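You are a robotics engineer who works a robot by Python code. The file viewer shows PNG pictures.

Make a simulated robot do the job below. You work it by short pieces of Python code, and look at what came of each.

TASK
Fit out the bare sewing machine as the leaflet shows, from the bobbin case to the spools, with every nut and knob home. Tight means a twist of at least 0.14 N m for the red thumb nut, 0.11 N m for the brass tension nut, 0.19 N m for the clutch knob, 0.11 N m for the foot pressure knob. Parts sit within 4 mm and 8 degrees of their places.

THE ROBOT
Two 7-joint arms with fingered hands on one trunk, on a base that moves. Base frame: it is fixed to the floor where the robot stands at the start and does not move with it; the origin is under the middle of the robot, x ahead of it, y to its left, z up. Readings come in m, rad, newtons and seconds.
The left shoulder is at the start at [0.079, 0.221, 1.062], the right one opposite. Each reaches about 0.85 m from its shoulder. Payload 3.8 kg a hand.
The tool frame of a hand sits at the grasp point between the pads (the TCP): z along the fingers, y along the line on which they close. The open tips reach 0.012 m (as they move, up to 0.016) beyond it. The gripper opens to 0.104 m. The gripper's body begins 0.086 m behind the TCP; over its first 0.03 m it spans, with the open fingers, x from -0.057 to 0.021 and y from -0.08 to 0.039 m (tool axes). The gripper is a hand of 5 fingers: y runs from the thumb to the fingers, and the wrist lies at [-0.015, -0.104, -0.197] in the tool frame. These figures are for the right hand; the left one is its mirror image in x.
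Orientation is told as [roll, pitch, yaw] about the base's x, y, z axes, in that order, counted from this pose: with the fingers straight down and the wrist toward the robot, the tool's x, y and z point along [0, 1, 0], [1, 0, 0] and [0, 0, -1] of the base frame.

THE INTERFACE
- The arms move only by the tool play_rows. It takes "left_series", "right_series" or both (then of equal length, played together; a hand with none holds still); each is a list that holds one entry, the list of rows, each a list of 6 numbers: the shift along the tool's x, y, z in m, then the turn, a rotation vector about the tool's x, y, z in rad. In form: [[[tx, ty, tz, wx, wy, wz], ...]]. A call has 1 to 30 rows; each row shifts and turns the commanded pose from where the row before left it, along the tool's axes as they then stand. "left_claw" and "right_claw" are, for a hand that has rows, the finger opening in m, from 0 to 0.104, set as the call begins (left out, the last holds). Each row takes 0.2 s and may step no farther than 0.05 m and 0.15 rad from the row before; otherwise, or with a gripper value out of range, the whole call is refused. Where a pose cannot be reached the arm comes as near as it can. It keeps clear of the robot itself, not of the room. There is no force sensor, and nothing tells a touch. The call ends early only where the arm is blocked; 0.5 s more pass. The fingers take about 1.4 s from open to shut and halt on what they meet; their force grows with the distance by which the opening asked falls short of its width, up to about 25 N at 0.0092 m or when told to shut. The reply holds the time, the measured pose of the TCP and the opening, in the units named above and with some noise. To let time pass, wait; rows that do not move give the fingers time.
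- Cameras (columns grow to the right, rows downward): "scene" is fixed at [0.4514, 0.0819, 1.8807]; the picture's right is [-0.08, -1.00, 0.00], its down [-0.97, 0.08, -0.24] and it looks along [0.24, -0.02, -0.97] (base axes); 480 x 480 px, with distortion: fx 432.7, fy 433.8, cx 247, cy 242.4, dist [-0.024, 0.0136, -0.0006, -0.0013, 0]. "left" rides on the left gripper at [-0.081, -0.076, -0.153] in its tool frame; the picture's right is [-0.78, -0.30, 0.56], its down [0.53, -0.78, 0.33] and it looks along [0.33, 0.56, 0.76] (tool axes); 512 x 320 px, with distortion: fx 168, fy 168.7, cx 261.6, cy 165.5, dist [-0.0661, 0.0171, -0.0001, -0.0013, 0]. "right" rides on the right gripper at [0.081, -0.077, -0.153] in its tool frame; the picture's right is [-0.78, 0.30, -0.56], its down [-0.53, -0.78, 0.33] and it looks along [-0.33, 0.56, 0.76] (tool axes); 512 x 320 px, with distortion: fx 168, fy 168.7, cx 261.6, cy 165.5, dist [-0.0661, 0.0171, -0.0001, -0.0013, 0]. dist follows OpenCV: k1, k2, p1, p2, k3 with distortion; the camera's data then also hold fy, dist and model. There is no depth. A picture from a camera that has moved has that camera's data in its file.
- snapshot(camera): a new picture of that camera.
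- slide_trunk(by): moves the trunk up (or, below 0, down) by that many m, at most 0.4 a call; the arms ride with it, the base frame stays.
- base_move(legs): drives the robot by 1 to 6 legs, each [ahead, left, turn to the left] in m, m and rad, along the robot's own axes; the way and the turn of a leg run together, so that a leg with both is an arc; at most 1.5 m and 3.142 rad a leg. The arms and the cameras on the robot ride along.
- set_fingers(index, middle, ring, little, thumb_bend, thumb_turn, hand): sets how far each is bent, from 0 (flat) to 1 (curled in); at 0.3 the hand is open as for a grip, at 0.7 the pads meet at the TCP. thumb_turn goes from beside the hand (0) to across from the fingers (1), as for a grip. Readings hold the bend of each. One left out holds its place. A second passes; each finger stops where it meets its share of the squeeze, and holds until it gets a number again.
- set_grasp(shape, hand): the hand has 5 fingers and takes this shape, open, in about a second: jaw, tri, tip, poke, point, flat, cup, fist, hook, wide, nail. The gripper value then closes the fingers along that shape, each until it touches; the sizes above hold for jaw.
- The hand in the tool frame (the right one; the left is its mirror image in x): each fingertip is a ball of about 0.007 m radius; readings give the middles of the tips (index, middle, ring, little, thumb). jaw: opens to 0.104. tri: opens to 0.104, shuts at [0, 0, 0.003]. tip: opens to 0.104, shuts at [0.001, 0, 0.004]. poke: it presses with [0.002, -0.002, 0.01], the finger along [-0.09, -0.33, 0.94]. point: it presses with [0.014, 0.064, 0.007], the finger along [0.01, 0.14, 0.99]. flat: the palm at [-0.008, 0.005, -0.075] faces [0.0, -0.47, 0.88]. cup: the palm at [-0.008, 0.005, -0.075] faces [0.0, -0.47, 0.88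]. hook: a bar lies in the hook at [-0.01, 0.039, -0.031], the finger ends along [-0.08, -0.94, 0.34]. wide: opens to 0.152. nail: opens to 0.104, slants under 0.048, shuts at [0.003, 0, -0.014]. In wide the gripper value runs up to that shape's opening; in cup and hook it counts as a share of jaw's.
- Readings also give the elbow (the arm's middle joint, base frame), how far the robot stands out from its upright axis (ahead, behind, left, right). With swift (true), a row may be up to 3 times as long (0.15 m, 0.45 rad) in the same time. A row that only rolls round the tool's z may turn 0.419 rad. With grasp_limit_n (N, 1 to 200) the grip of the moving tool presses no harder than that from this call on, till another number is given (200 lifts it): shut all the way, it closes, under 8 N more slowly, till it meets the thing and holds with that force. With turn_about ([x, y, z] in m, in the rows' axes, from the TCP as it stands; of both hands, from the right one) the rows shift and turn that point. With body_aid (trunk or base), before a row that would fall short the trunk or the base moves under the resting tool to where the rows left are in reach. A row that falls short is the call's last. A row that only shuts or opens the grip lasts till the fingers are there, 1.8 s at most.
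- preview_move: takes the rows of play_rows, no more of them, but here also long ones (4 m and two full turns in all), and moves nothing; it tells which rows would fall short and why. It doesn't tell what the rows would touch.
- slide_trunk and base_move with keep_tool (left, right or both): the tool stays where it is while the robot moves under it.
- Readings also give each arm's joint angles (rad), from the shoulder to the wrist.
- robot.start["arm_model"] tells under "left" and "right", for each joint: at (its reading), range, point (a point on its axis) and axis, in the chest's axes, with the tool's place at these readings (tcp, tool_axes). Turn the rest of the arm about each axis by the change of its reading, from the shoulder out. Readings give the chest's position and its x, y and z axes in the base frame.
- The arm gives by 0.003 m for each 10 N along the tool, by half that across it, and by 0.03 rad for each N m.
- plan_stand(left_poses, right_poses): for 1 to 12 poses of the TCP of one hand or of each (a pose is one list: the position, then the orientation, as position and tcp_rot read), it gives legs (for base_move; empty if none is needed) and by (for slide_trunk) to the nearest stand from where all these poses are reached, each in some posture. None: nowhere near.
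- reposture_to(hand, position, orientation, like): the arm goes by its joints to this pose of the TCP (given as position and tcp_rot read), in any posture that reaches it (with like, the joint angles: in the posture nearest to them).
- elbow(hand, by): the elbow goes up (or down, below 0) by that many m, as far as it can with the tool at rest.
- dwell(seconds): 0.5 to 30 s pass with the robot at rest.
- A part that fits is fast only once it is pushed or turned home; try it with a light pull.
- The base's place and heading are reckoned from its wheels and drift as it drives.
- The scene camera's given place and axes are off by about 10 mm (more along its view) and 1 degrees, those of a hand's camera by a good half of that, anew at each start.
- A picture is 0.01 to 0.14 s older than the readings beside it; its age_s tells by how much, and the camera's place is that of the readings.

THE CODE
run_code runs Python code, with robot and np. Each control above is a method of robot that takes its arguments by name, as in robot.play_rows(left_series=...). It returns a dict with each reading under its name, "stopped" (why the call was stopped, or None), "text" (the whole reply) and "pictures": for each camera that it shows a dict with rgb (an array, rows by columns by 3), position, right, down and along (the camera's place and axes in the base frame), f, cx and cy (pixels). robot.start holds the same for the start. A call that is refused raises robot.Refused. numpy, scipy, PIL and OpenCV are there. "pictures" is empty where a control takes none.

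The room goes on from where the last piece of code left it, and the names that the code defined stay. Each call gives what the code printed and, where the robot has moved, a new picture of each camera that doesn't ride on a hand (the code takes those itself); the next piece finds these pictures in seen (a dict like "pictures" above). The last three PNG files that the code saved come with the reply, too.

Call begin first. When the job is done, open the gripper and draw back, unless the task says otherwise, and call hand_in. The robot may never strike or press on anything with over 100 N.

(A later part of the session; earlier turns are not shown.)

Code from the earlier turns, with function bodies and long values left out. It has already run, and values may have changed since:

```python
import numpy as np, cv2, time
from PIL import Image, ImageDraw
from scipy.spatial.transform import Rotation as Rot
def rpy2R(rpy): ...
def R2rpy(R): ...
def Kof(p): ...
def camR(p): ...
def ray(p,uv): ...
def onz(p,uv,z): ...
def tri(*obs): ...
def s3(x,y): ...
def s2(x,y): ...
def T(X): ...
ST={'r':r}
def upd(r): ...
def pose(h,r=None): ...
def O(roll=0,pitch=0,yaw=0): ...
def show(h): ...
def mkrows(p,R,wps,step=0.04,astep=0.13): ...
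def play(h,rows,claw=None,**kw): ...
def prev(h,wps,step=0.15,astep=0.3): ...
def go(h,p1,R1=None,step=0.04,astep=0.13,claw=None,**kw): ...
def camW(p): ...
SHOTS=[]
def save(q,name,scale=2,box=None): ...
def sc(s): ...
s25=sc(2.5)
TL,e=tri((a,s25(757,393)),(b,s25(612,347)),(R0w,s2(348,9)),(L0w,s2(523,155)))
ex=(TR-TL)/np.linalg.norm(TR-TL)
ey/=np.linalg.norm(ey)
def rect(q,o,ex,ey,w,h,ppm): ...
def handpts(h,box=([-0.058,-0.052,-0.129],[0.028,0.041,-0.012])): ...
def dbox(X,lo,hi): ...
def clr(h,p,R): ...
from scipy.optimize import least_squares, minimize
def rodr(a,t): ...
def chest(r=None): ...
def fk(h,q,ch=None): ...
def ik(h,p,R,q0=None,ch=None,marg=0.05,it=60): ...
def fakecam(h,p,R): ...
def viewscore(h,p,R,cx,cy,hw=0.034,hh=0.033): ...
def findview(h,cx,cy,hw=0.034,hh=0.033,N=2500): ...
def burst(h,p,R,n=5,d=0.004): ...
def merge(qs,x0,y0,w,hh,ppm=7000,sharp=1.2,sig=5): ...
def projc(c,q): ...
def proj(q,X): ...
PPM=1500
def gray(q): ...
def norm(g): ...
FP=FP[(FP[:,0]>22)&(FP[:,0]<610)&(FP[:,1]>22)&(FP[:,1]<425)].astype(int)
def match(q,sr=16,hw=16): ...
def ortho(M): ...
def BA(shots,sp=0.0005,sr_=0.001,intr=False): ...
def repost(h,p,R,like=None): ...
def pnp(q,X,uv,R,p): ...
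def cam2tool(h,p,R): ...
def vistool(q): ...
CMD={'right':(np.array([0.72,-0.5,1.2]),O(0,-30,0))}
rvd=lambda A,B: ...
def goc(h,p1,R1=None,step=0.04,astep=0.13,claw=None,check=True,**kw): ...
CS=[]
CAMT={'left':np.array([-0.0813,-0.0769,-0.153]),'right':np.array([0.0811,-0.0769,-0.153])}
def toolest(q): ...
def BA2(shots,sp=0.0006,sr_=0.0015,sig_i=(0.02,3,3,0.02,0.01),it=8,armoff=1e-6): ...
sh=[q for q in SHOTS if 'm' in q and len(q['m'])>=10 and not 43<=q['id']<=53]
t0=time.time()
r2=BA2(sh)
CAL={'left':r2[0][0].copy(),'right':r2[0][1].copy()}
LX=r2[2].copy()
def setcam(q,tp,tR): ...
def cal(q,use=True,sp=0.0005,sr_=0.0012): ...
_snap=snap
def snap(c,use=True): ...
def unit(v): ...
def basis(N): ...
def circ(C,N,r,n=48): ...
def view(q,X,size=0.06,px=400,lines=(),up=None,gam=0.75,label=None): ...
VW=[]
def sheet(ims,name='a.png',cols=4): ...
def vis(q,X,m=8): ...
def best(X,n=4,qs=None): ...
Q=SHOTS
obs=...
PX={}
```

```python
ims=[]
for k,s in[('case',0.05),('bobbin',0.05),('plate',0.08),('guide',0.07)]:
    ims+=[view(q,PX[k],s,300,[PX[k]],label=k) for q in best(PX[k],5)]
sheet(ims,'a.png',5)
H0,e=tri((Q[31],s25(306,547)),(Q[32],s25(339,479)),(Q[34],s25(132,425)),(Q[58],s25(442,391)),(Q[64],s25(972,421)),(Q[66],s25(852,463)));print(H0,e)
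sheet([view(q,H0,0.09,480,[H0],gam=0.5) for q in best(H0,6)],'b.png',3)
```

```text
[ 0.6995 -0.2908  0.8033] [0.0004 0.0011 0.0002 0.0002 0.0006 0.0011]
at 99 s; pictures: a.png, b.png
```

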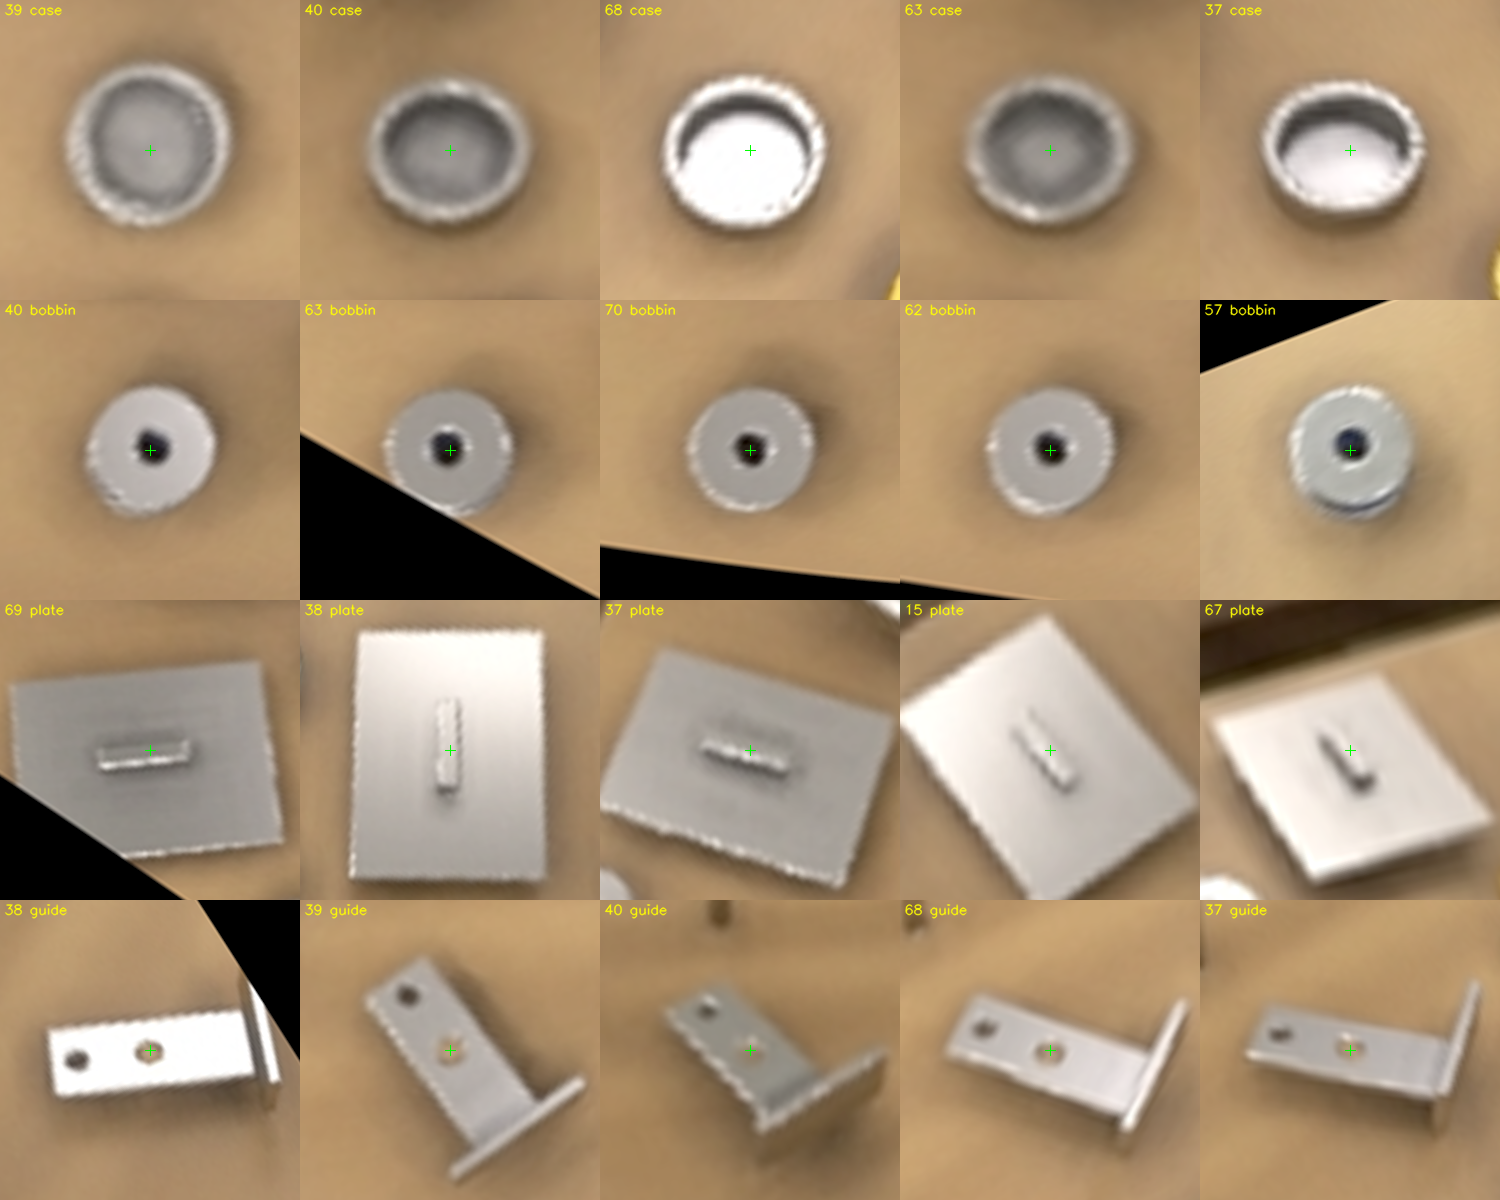

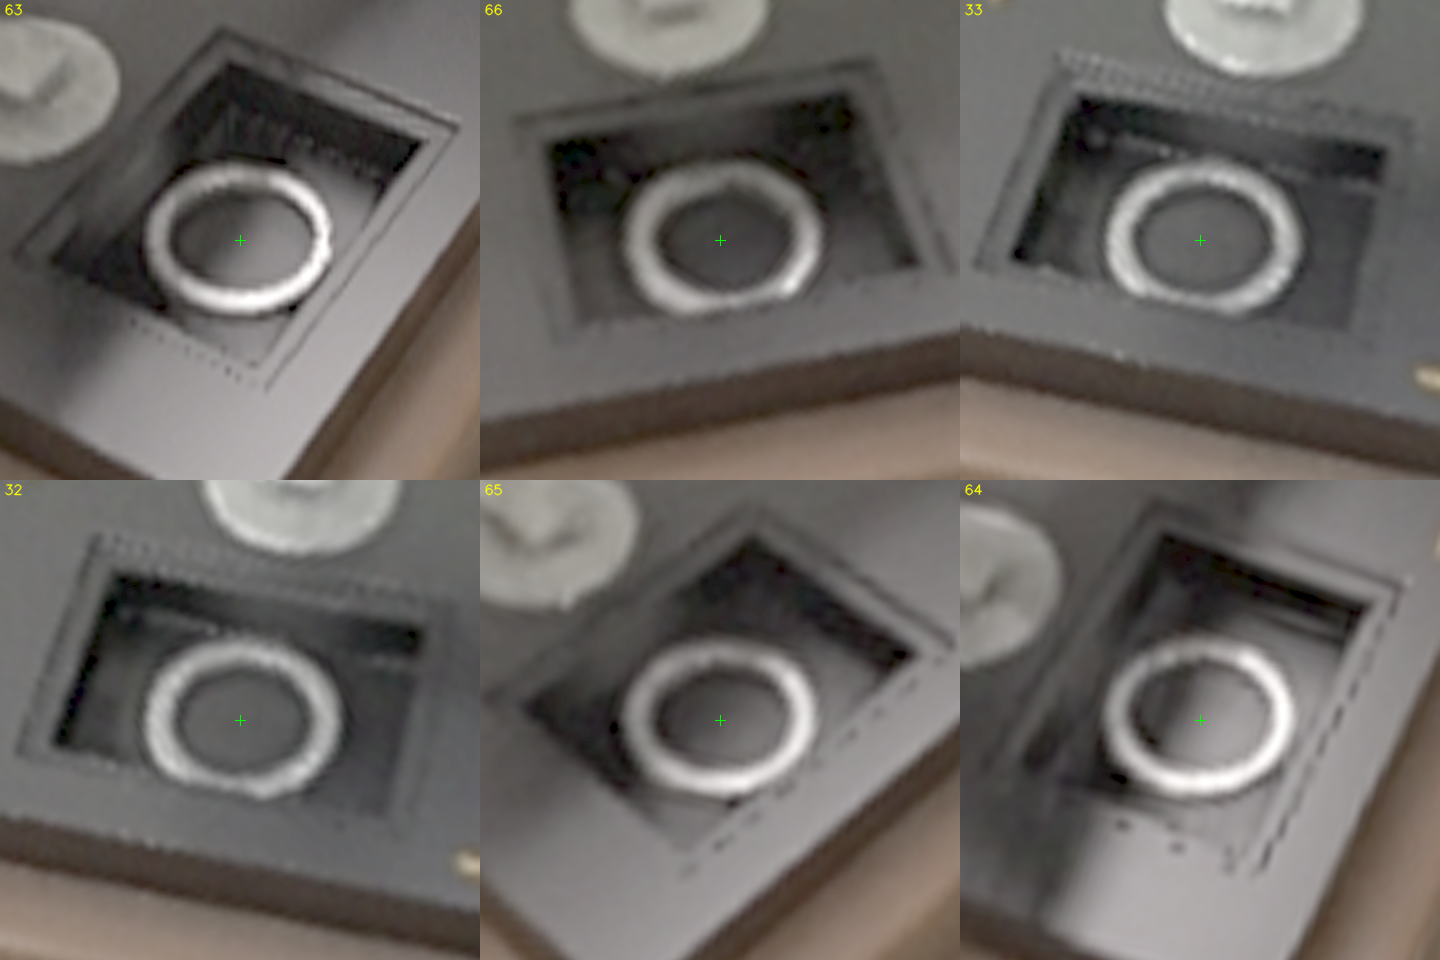

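```python
mo={'goldL':[(31,341,611),(32,390,536),(34,142,490),(59,178,452),(64,1034,358),(66,935,427),(65,960,457)],
'goldR':[(31,625,716),(32,689,662),(35,404,692),(64,1080,139)],
'goldB':[(64,779,452),(40,1001,136)],
'gstud':[(34,241,479),(35,121,440),(59,271,431),(64,984,316),(66,926,357),(32,461,510)],
'gpin':[(34,263,498),(35,152,463),(59,297,449),(66,951,350),(32,477,526)],
'ttip':[(34,204,350),(59,213,298),(64,925,241),(65,864,319),(66,812,268),(32,487,386),(31,392,529)],
'tbase':[(34,253,327),(59,258,269),(64,879,249),(65,827,316),(66,787,259),(32,501,361),(35,102,253)],
'hstud':[(34,239,176),(35,32,44),(59,207,90),(64,783,220),(31,399,379)],
'hole1':[(34,508,398),(35,408,338),(59,539,320)],
'hole2':[(34,587,463),(35,505,416),(59,625,379),(31,726,568)],
'dtip':[(34,476,583),(35,391,557),(59,522,508),(64,994,133),(65,1003,226),(66,1110,91)],
'dial':[(34,485,568),(35,404,541),(59,528,493),(65,992,227),(66,1090,92)],
'shaft':[(34,645,557),(35,584,530),(31,761,614)]}
MX={}
for k,v in mo.items():
    X,e=tri(*[(Q[i],s25(x,y)) for i,x,y in v]); MX[k]=X; print(k,X,(e*1e3).round(1))
ims=[]
for k,s in[('tbase',0.09),('gstud',0.05),('dial',0.06),('shaft',0.08)]:
    ims+=[view(q,MX[k],s,300,[MX[k]],label=k,gam=0.6) for q in best(MX[k],5)]
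sheet(ims,'a.png',5)
```

```text
goldL [ 0.6693 -0.3368  0.8165] [0.1 0.2 0.5 0.3 0.3 0.2 0.9]
goldR [ 0.6673 -0.5921  0.8182] [0.9 0.9 0.4 0.3]
goldB [ 0.8246 -0.2311  0.8291] [0.4 0.4]
gstud [ 0.701  -0.3684  0.8293] [0.8 0.6 0.2 0.8 0.8 0.6]
gpin [ 0.7011 -0.3848  0.8196] [0.2 0.2 0.4 0.4 0.6]
ttip [ 0.71   -0.3362  0.9289] [0.4 0.8 0.4 0.5 1.3 0.8 0.1]
tbase [ 0.7366 -0.3361  0.9302] [0.6 0.1 0.5 0.9 1.  0.3 0.1]
hstud [ 0.7615 -0.2981  0.9928] [0.6 0.2 0.3 1.1 1.2]
hole1 [ 0.7616 -0.4711  0.9915] [0.5 0.1 0.6]
hole2 [ 0.7589 -0.5309  0.9942] [0.9 0.3 0.6 0.5]
dtip [ 0.711  -0.5317  0.8816] [0.6 0.4 0.7 0.6 1.1 0.3]
dial [ 0.7212 -0.5314  0.8827] [0.5 1.2 0.8 1.4 1.3]
shaft [ 0.7562 -0.6079  0.9579] [0.5 0.1 0.4]
at 99 s; pictures: a.png
```

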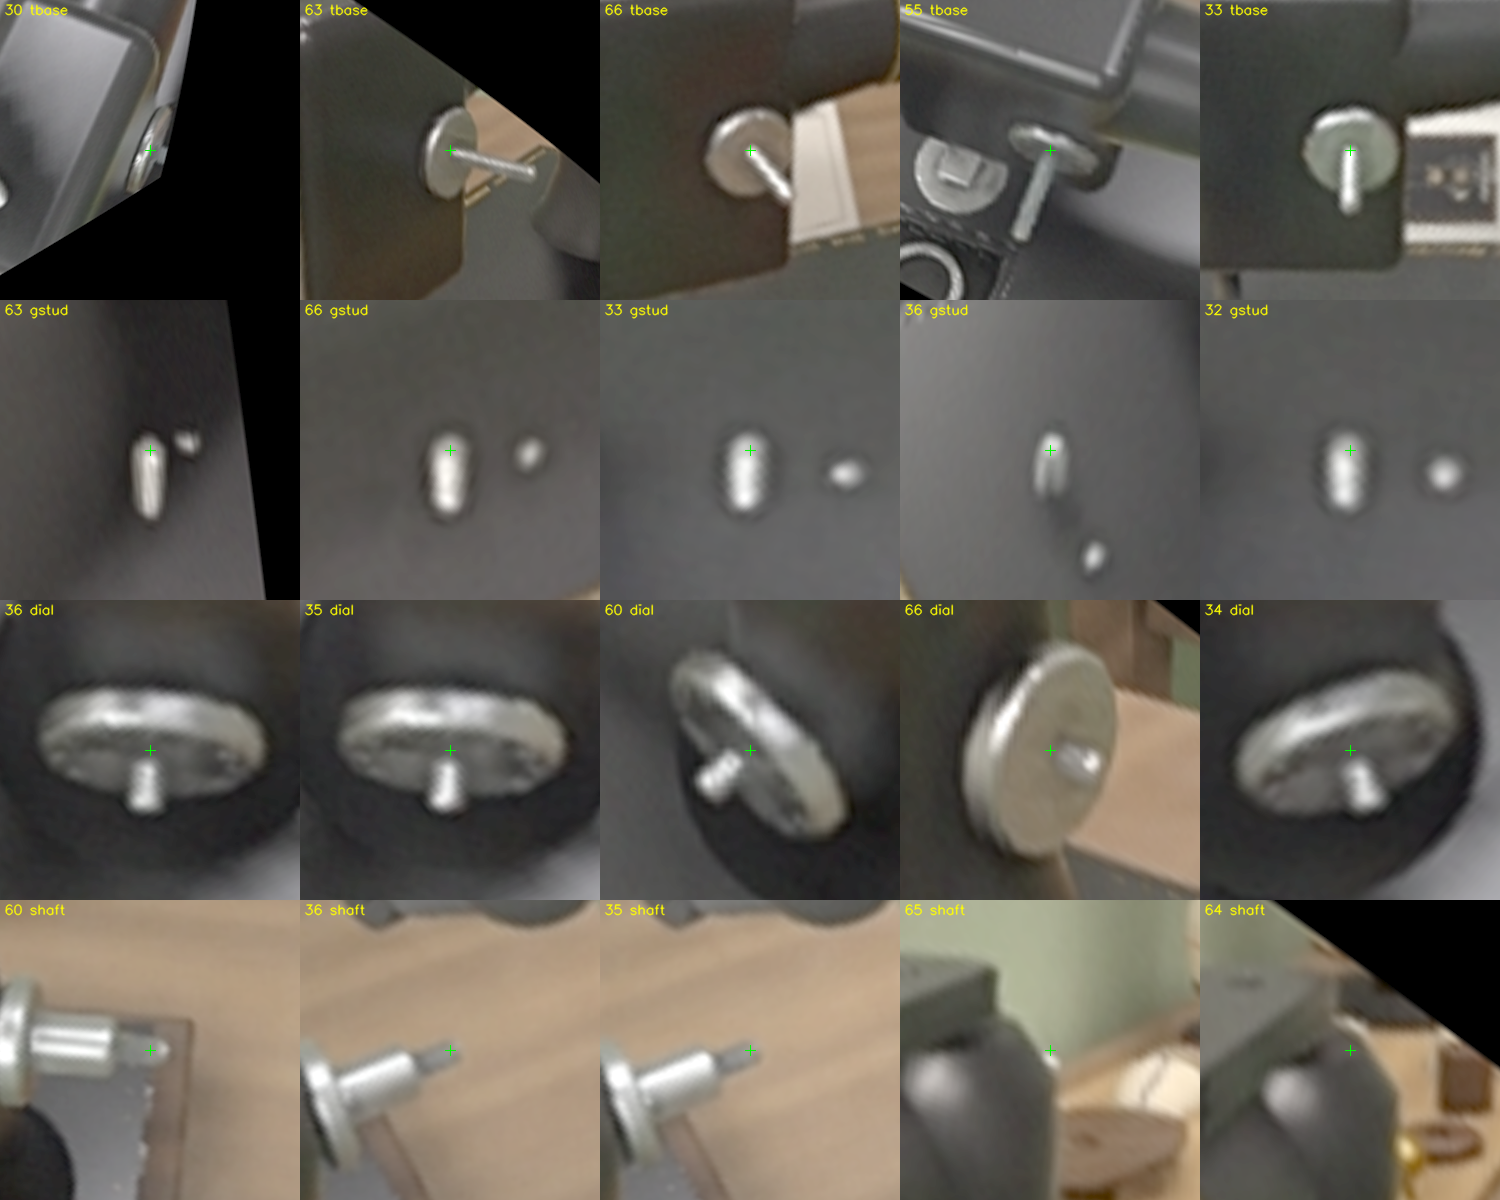

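```python
goc('right',np.array([0.70,-0.40,1.12]),O(0,-45,35))
goc('left',np.array([0.64,-0.15,1.05]),O(0,-10,-20))
goc('right',np.array([0.70,-0.31,1.09]),O(0,-50,45))
def grip(h,w,lim=None,n=1):
    kw={} if lim is None else dict(grasp_limit_n=float(lim))
    return upd(robot.play_rows(**{h+'_series':[[[0,0,0,0,0,0]]*n],h+'_claw':float(w)},**kw))
ims=[];ims2=[]
for shp in('jaw','tri','tip','nail'):
    upd(robot.set_grasp(shape=shp,hand='left'))
    for w in(0.06,0.04,0.026,0.01,0.0):
        r=grip('left',w); print(shp,w,r['left_grip_width'],r['left_bend'],r['left_fingertips'])
        if w==0.026:
            a=snap('right',False); b=snap('left',False); X=CMD['left'][0]
            ims.append(view(a,X+[0,0,0.04],0.2,400,[X],label=shp)); ims2.append(view(b,X+[0,0,0.01],0.12,400,[X],label=shp))
sheet(ims+ims2,'a.png',4); save(a,'b.png',2.5)
```

```text
jaw 0.06 0.0597 [0.47, 0.47, 0.47, 0.47, 0.47, 1.0] [[-0.0058, 0.0374, 0.0048], [0.0109, 0.0379, 0.0036], [0.0267, 0.0383, -0.0001], [0.0411, 0.04, -0.0121], [0.0004, -0.0374, 0.0035]]
jaw 0.04 0.0397 [0.55, 0.55, 0.54, 0.55, 0.55, 1.0] [[-0.006, 0.0266, 0.0033], [0.0108, 0.0275, 0.0036], [0.027, 0.0283, 0.0002], [0.0419, 0.0288, -0.0113], [0.0004, -0.0276, 0.0037]]
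jaw 0.026 0.026 [0.6, 0.6, 0.6, 0.6, 0.6, 1.0] [[-0.0057, 0.0196, 0.0038], [0.011, 0.0203, 0.0041], [0.0274, 0.0209, 0.0004], [0.0437, 0.0233, -0.0121], [0.0003, -0.0193, 0.0031]]
jaw 0.01 0.0111 [0.67, 0.67, 0.66, 0.66, 0.65, 1.0] [[-0.006, 0.0108, 0.0037], [0.0108, 0.0125, 0.0036], [0.0265, 0.0132, -0.0003], [0.0426, 0.0158, -0.0116], [0.0004, -0.0113, 0.002]]
jaw 0.0 0.0 [0.7, 0.71, 0.71, 0.71, 0.7, 1.0] [[-0.0062, 0.0045, 0.0036], [0.0108, 0.0025, 0.0029], [0.0273, 0.0034, 0.0008], [0.0431, 0.0048, -0.0118], [-0.0002, -0.0021, 0.0018]]
tri 0.06 0.0586 [0.47, 0.47, 0.95, 0.96, 0.48, 1.0] [[-0.0085, 0.0361, 0.0037], [0.0086, 0.037, 0.0045], [0.025, -0.0069, -0.0551], [0.0358, -0.0081, -0.0618], [-0.0003, -0.0373, 0.0026]]
tri 0.04 0.0406 [0.55, 0.54, 0.95, 0.96, 0.54, 1.0] [[-0.0089, 0.0276, 0.0041], [0.009, 0.0262, 0.0047], [0.025, -0.0069, -0.0551], [0.0358, -0.0081, -0.0618], [0.0004, -0.0277, 0.0029]]
tri 0.026 0.0268 [0.6, 0.6, 0.95, 0.96, 0.59, 1.0] [[-0.0086, 0.0205, 0.0041], [0.0094, 0.0201, 0.0041], [0.025, -0.0069, -0.0551], [0.0361, -0.0085, -0.061], [0.0002, -0.0215, 0.003]]
tri 0.01 0.009 [0.66, 0.67, 0.95, 0.96, 0.66, 1.0] [[-0.0097, 0.012, 0.0037], [0.0086, 0.0123, 0.0034], [0.025, -0.0069, -0.0551], [0.0371, -0.0076, -0.0621], [0.0005, -0.0116, 0.0024]]
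tri 0.0 0.0 [0.71, 0.71, 0.97, 0.98, 0.7, 1.0] [[-0.0086, 0.0004, 0.0032], [0.0101, 0.0034, 0.0026], [0.0251, -0.0074, -0.0579], [0.0363, -0.0083, -0.0638], [0.0012, -0.0021, 0.0025]]
tip 0.06 0.0581 [0.47, 0.93, 0.95, 0.96, 0.47, 1.0] [[0.0004, 0.0359, 0.0034], [0.0095, -0.0041, -0.0472], [0.0247, -0.0072, -0.0567], [0.0368, -0.0091, -0.0618], [-0.0003, -0.0358, 0.0027]]
tip 0.04 0.0393 [0.54, 0.93, 0.95, 0.96, 0.55, 1.0] [[-0.0004, 0.0268, 0.0039], [0.0095, -0.0041, -0.0472], [0.0252, -0.0068, -0.0552], [0.0365, -0.0079, -0.062], [-0.0008, -0.0283, 0.0033]]
tip 0.026 0.0261 [0.62, 0.93, 0.95, 0.96, 0.6, 1.0] [[-0.0004, 0.0175, 0.0027], [0.0087, -0.0038, -0.0483], [0.0248, -0.0067, -0.0561], [0.0365, -0.0079, -0.062], [-0.0008, -0.0177, 0.0011]]
tip 0.01 0.0091 [0.69, 0.93, 0.96, 0.97, 0.66, 1.0] [[-0.0011, 0.0085, 0.0031], [0.0087, -0.0038, -0.0483], [0.0248, -0.0067, -0.0561], [0.0358, -0.0081, -0.0626], [0.0001, -0.012, 0.0021]]
tip 0.0 0.0001 [0.71, 0.95, 0.97, 0.98, 0.7, 1.0] [[-0.0009, 0.0032, 0.0038], [0.0092, -0.004, -0.0498], [0.0251, -0.0064, -0.058], [0.0361, -0.0081, -0.0638], [0.0017, -0.0052, 0.002]]
nail 0.06 0.0595 [0.51, 0.93, 0.95, 0.96, 0.38, 1.0] [[0.0006, 0.0358, -0.0048], [0.0093, -0.0041, -0.0463], [0.0253, -0.0066, -0.0548], [0.0374, -0.0092, -0.063], [0.0001, -0.0379, -0.0056]]
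nail 0.04 0.0412 [0.64, 0.93, 0.95, 0.96, 0.43, 1.0] [[-0.0014, 0.0267, -0.0135], [0.0093, -0.0041, -0.0463], [0.0238, -0.0073, -0.0552], [0.0363, -0.009, -0.0618], [-0.0023, -0.0281, -0.0149]]
nail 0.026 0.0264 [0.71, 0.93, 0.95, 0.96, 0.5, 1.0] [[-0.0016, 0.0204, -0.0136], [0.0093, -0.0041, -0.0463], [0.0255, -0.0068, -0.0551], [0.0369, -0.0086, -0.0621], [-0.003, -0.0216, -0.0146]]
nail 0.01 0.0102 [0.75, 0.94, 0.96, 0.97, 0.5, 1.0] [[-0.0043, 0.0099, -0.0151], [0.0083, -0.0039, -0.0487], [0.0253, -0.0074, -0.0562], [0.0371, -0.0082, -0.0633], [-0.0031, -0.0121, -0.0162]]
nail 0.0 0.0002 [0.76, 0.94, 0.96, 0.97, 0.52, 1.0] [[-0.0046, 0.0043, -0.0142], [0.0076, -0.0036, -0.0483], [0.0256, -0.0074, -0.0565], [0.0364, -0.0084, -0.063], [-0.0019, -0.006, -0.0143]]
at 132 s; pictures: scene, a.png, b.png
```

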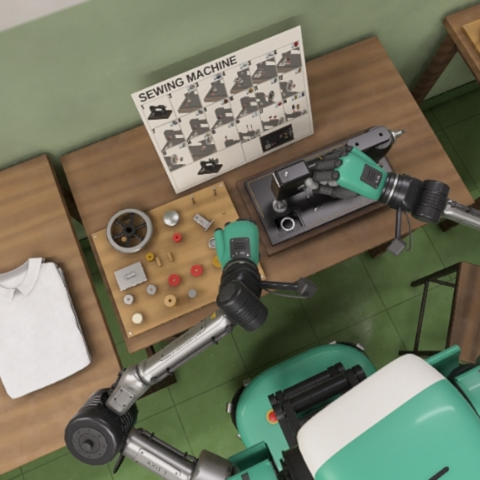

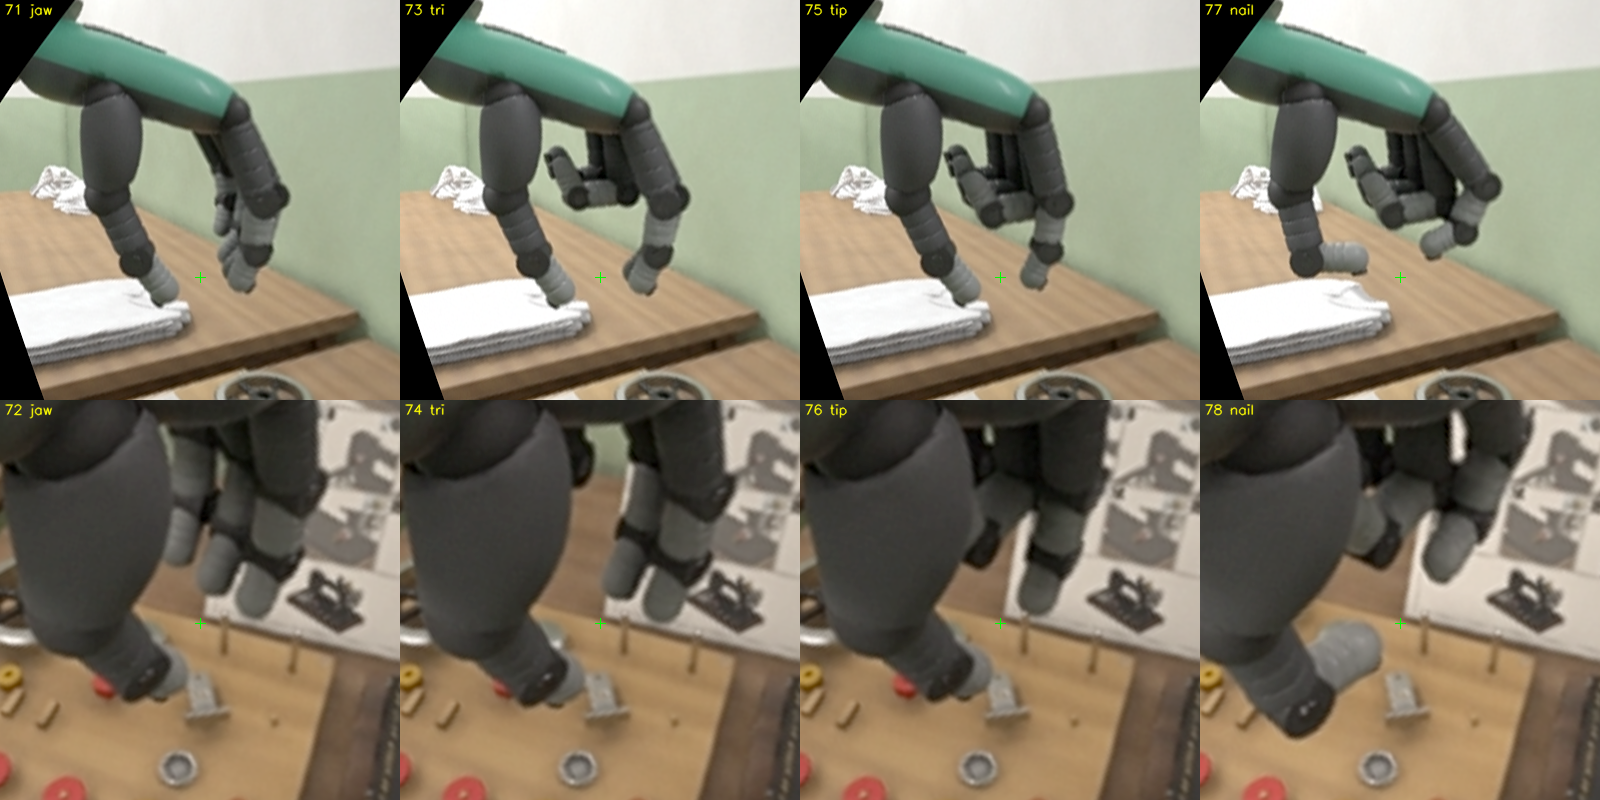

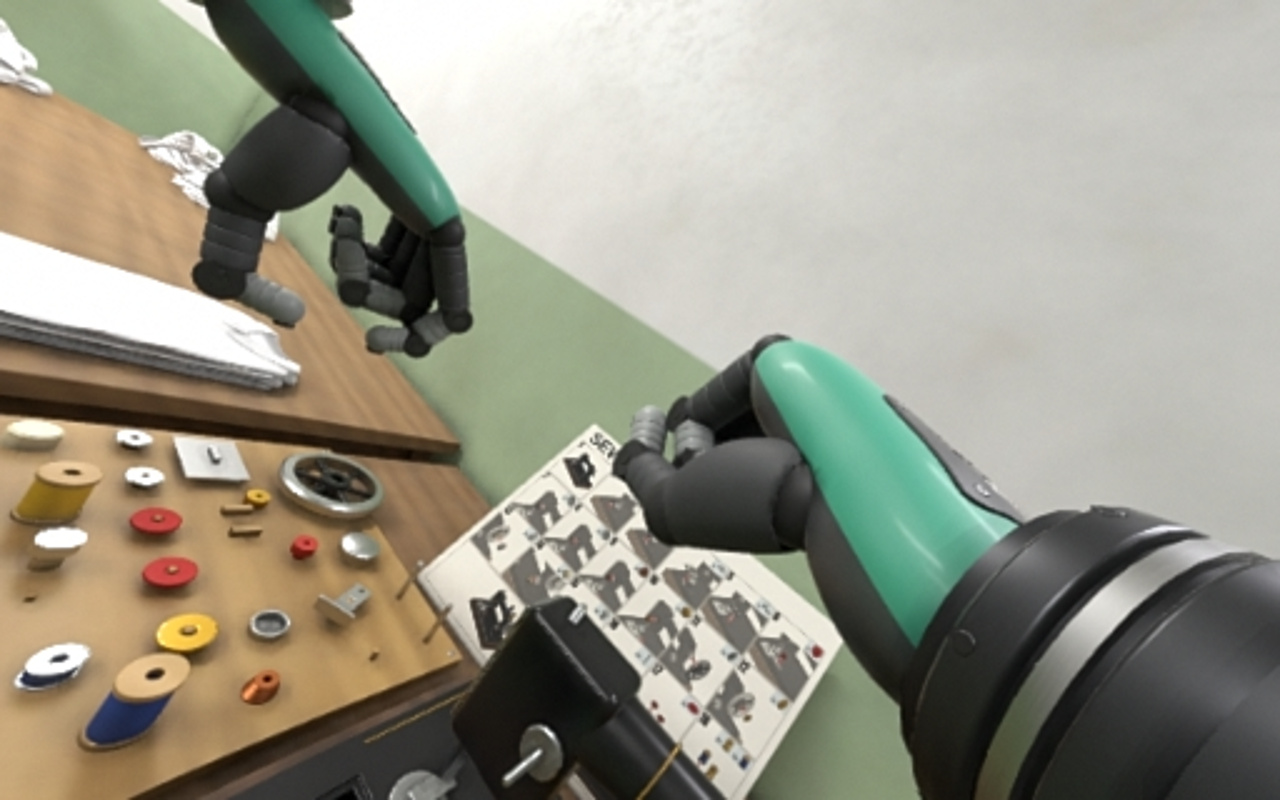

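```python
from scipy.ndimage import map_coordinates, spline_filter
from scipy.spatial import ConvexHull
def samp(q,uv):
    if 'spl' not in q: q['spl']=[spline_filter(q['rgb'][...,c].astype(float),3) for c in range(3)]
    return np.stack([map_coordinates(s,[uv[...,1],uv[...,0]],order=3,prefilter=False,mode='nearest') for s in q['spl']],-1)
def handmask(q,uv):
    uu=uv[...,0] if q['cam']=='left' else 523-uv[...,0]
    return (uv[...,0]>2)&(uv[...,0]<509)&(uv[...,1]>2)&(uv[...,1]<317)
def fitm(qs,model,x0,free=None,sr=2.0,it=5,feat=None,mask=None,prior=None,verbose=True,n=40,thr=4):
    """model(x,q)-> list of (curve Nx3 closed/open, mode, sign). mode 'hull'|'all'. sign: +1 feature falls outward, -1 rises, 0 any"""
    x=np.array(x0,float); free=list(range(len(x))) if free is None else list(free); x00=x.copy()
    for k in range(it):
        data=[]; s_=sr if k<2 else min(sr,1.3); ts=np.arange(-s_-0.5,s_+0.51,0.125)
        for q in qs:
            cs=model(x,q); uvs=[proj(q,c[0]) for c in cs]
            hp=[u for u,c in zip(uvs,cs) if c[1]=='hull']
            if hp: eq=ConvexHull(np.vstack(hp)).equations
            for j,(u,c) in enumerate(zip(uvs,cs)):
                t=np.gradient(u,axis=0); nn=np.c_[t[:,1],-t[:,0]]; nn/=np.linalg.norm(nn,axis=1)[:,None]+1e-12
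                if np.linalg.norm(u[0]-u[-1])<1e-6 and ((u-u.mean(0))*nn).sum()<0: nn=-nn
                ok=handmask(q,u)
                if c[1]=='hull': ok&=(u@eq[:,:2].T+eq[:,2]).max(1)>-0.05
                if mask is not None: ok&=mask(q,c[0],j)
                if not ok.any(): continue
                v=samp(q,u[:,None,:]+ts[None,:,None]*nn[:,None,:])
                if feat is not None: v=feat(v)[...,None]
                d=(v[:,8:]-v[:,:-8])
                g=np.linalg.norm(d,axis=-1) if c[2]==0 else -c[2]*d.mean(-1)
                i=g.argmax(1); ok&=(i>0)&(i<g.shape[1]-1)&(g.max(1)>thr)
                data.append((q,j,ok,(u+ts[4:-4][i][:,None]*nn)[ok],nn[ok],np.minimum(1,g.max(1)[ok]/25)))
        def res(y):
            xx=x.copy(); xx[free]=y; cache={}; out=[]
            for q,j,ok,e,nn,w in data:
                if q['id'] not in cache: cache[q['id']]=model(xx,q)
                out.append(((proj(q,cache[q['id']][j][0][ok])-e)*nn).sum(1)*w/0.15)
            if prior is not None: out.append(((xx-x00)/np.array(prior))[free])
            return np.concatenate(out)
        s=least_squares(res,x[free],loss='cauchy',x_scale=0.001,max_nfev=12); x[free]=s.x
    if verbose: print('fit',x,'n',len(s.fun),'med px %.2f'%(0.15*np.median(np.abs(s.fun))))
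    return x
Z=np.array([0,0,1.])
def lines_of(model,x,q): return [c[0] for c in model(x,q)]
ringm=lambda x,q:[(circ(x[:3],Z,x[3]),'all',1),(circ(x[:3],Z,x[4]),'all',-1)]
qs=[Q[i] for i in(63,65,64,32,31,34,58,57,59,55)]
RING=fitm(qs,ringm,np.r_[H0,0.0175,0.013])
for q in qs: print(q['id'],(fitm([q],ringm,RING,[0,1],verbose=False)-RING)[:2]*1e3,end=' ')
sheet([view(q,H0,0.06,320,lines_of(ringm,RING,q),gam=0.5) for q in qs],'a.png',5)
cyl=lambda x,q:[(circ(x[:3],Z,x[3]),'hull',0),(circ(x[:3]-Z*x[4],Z,x[3]),'hull',0)]
casem=lambda x,q:cyl(x,q)+[(circ(x[:3],Z,x[5]),'all',-1)]
qs=[Q[i] for i in(39,40,68,63,37,64,65,58,57,77)]
CASE=fitm(qs,casem,np.r_[PX['case'],0.013,0.007,0.011])
sheet([view(q,CASE[:3],0.045,320,lines_of(casem,CASE,q)) for q in qs],'b.png',5)
```

```text
fit [ 0.6999 -0.2914  0.804   0.0175  0.0138] n 922 med px 0.17
63 [-0.2121  0.0062] 65 [-0.012  0.045] 64 [ 0.0674 -0.2673] 32 [-0.2342  0.1456] 31 [-0.1183  0.0847] 34 [-0.0972  0.0278] 58 [-0.2867  0.1294] 57 [ 0.392  -0.1825] 59 [ 0.0427 -0.0315] 55 [ 0.1915 -0.0003] fit [ 0.736  -0.0983  0.7829  0.011   0.0054  0.011 ] n 958 med px 0.18
at 132 s; pictures: a.png, b.png
```

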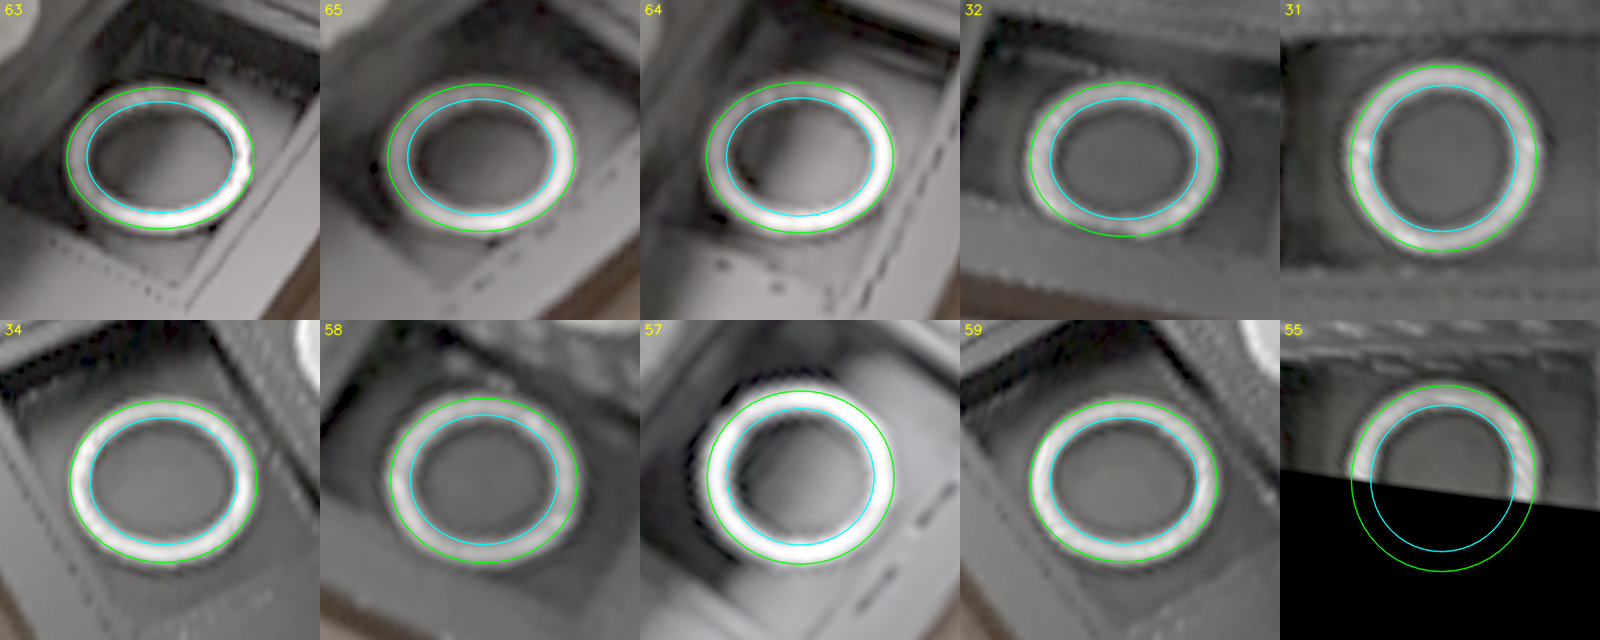

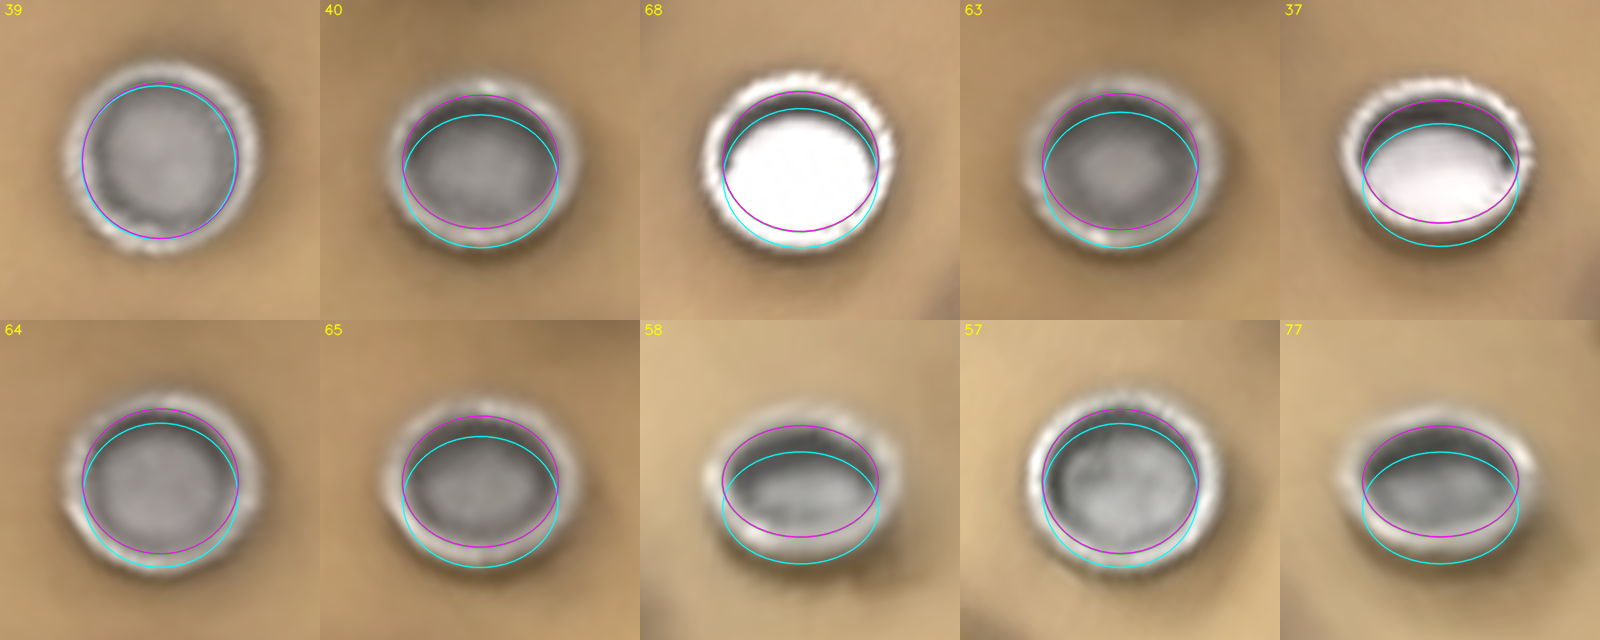

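```python
goc('right',np.array([0.70,-0.48,1.10]),O(0,-25,10))
upd(robot.set_grasp(shape='fist',hand='left'))
goc('left',np.array([0.70,0.05,1.0]),O(0,-45,0))
SV=[]
for p,o in[([0.71,0.20,0.885],(0,-68,0)),([0.71,0.11,0.885],(0,-68,0)),([0.71,0.02,0.885],(0,-68,0)),([0.71,-0.06,0.885],(0,-68,0))]:
    try: goc('left',np.array(p),O(*o))
    except RuntimeError as e: print(p,o,str(e)[:300]); continue
    SV.append(snap('left')); show('left')
save(SV[0],'a.png',2.5);save(SV[1],'b.png',2.5);save(SV[-1],'c.png',2.5)
```

```text
left p [0.7092 0.1984 0.8851] rpy [ -0.4 -68.1   0.4] w 0.0002 q [ 1.09  1.58 -1.48  1.98 -1.26 -0.96  2.64] t 138.6
left p [0.709  0.1087 0.8848] rpy [ -0.4 -68.1   0.8] w 0.0002 q [ 1.17  1.43 -1.55  2.12 -1.09 -1.07  2.33] t 139.6
left p [0.7094 0.0196 0.8844] rpy [ -0.4 -68.1   0.7] w 0.0002 q [ 1.19  1.21 -1.58  2.18 -0.98 -1.21  2.06] t 140.7
left p [ 0.7091 -0.0609  0.8853] rpy [ -0.4 -68.1   0.8] w 0.0002 q [ 1.19  0.96 -1.58  2.15 -0.92 -1.34  1.87] t 141.6
at 142 s; pictures: scene, a.png, b.png, c.png
```

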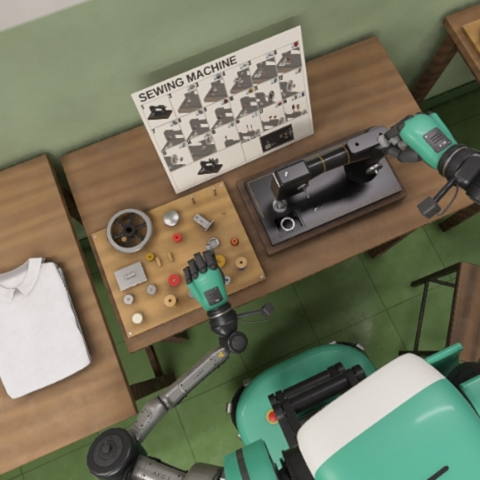

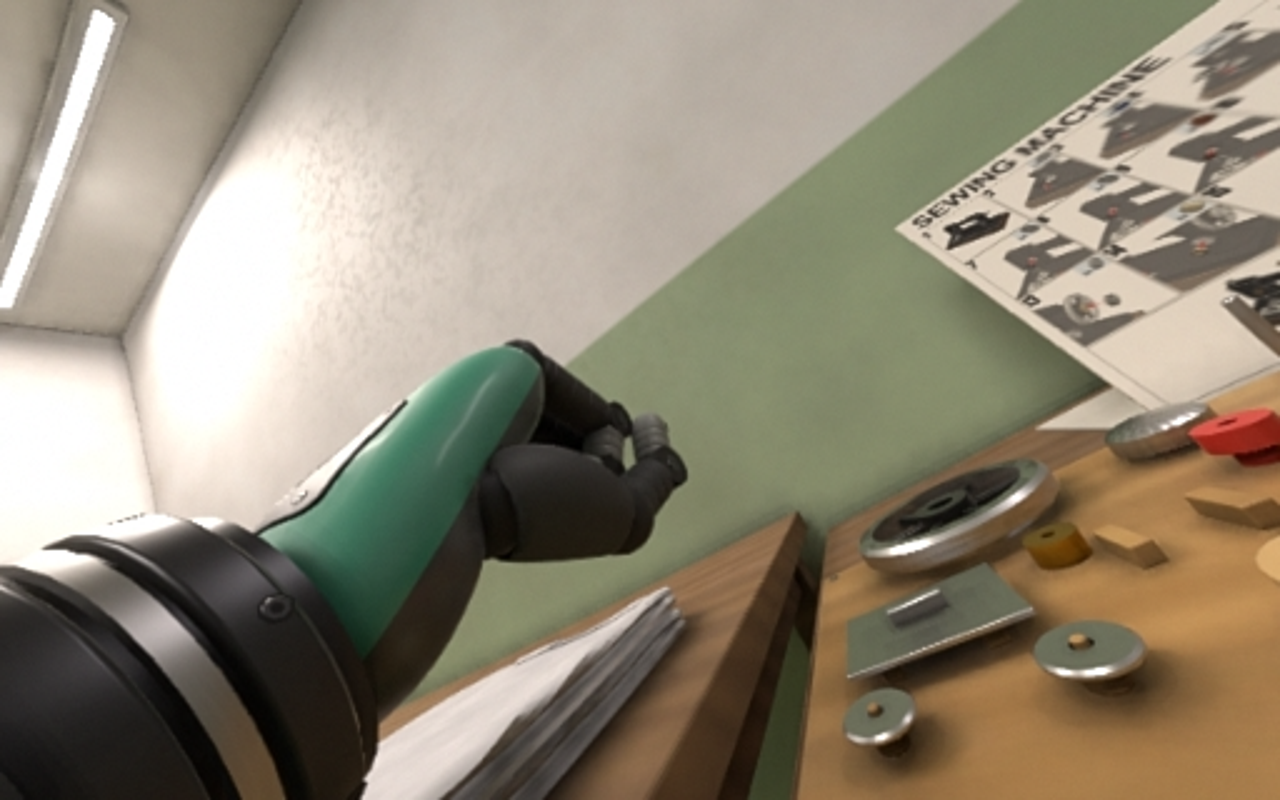

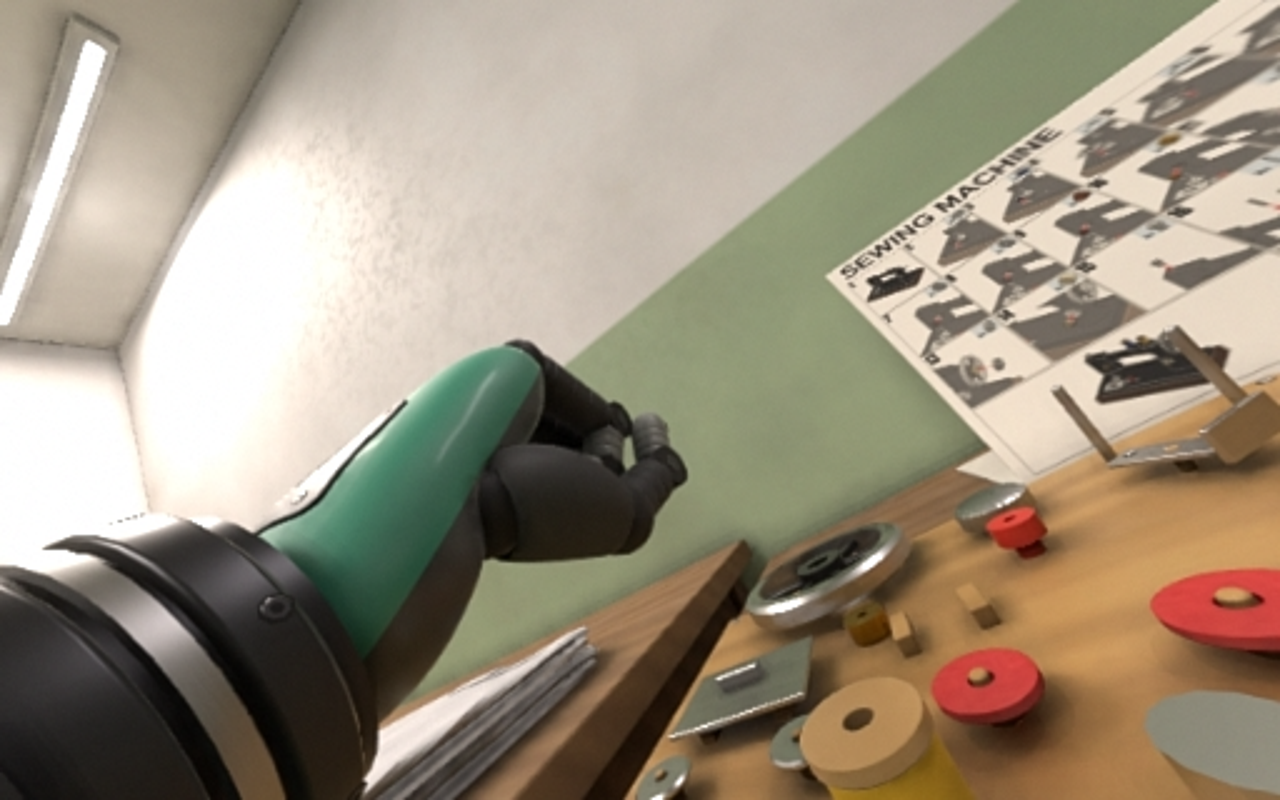

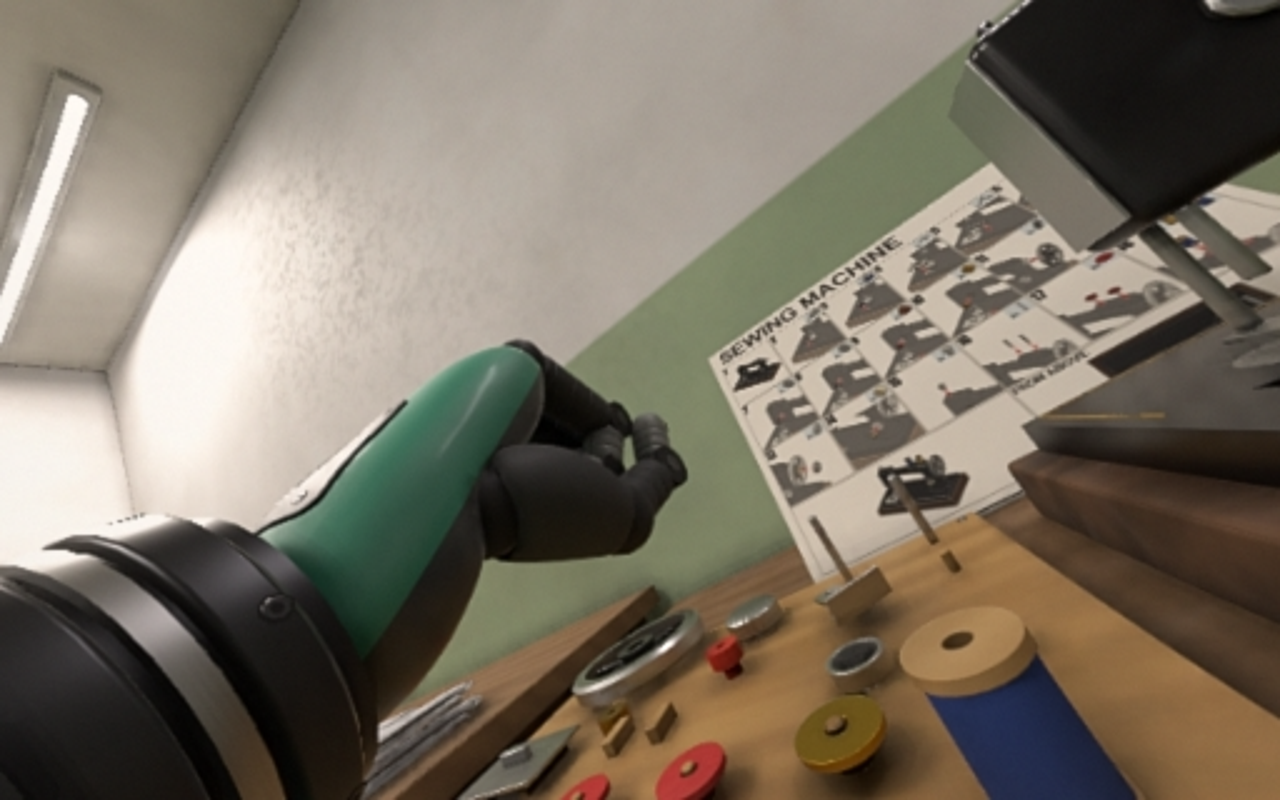

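```python
def ruler(X,z0=0.772,z1=None):
    return [np.array([[X[0],X[1],z0],[X[0],X[1],X[2]]])]
ims=[]
for k in ['case','bobbin','rednut','disc1','disc2','spring','brassnut','washer','clutch','cream','foot','felt1','felt2','guide','plate','wheel','blue','pin1']:
    c=[q for q in best(PX[k],4,SV)][:2]
    if not c: c=[Q[77]]
    s={'wheel':0.12,'plate':0.08,'guide':0.06,'clutch':0.06,'blue':0.08,'pin1':0.11}.get(k,0.045)
    ims+=[view(q,PX[k]-[0,0,0.005],s,260,ruler(PX[k]),label=k) for q in c]
sheet(ims[:18],'a.png',6); sheet(ims[18:],'b.png',6)
```

```text
at 142 s; pictures: a.png, b.png
```

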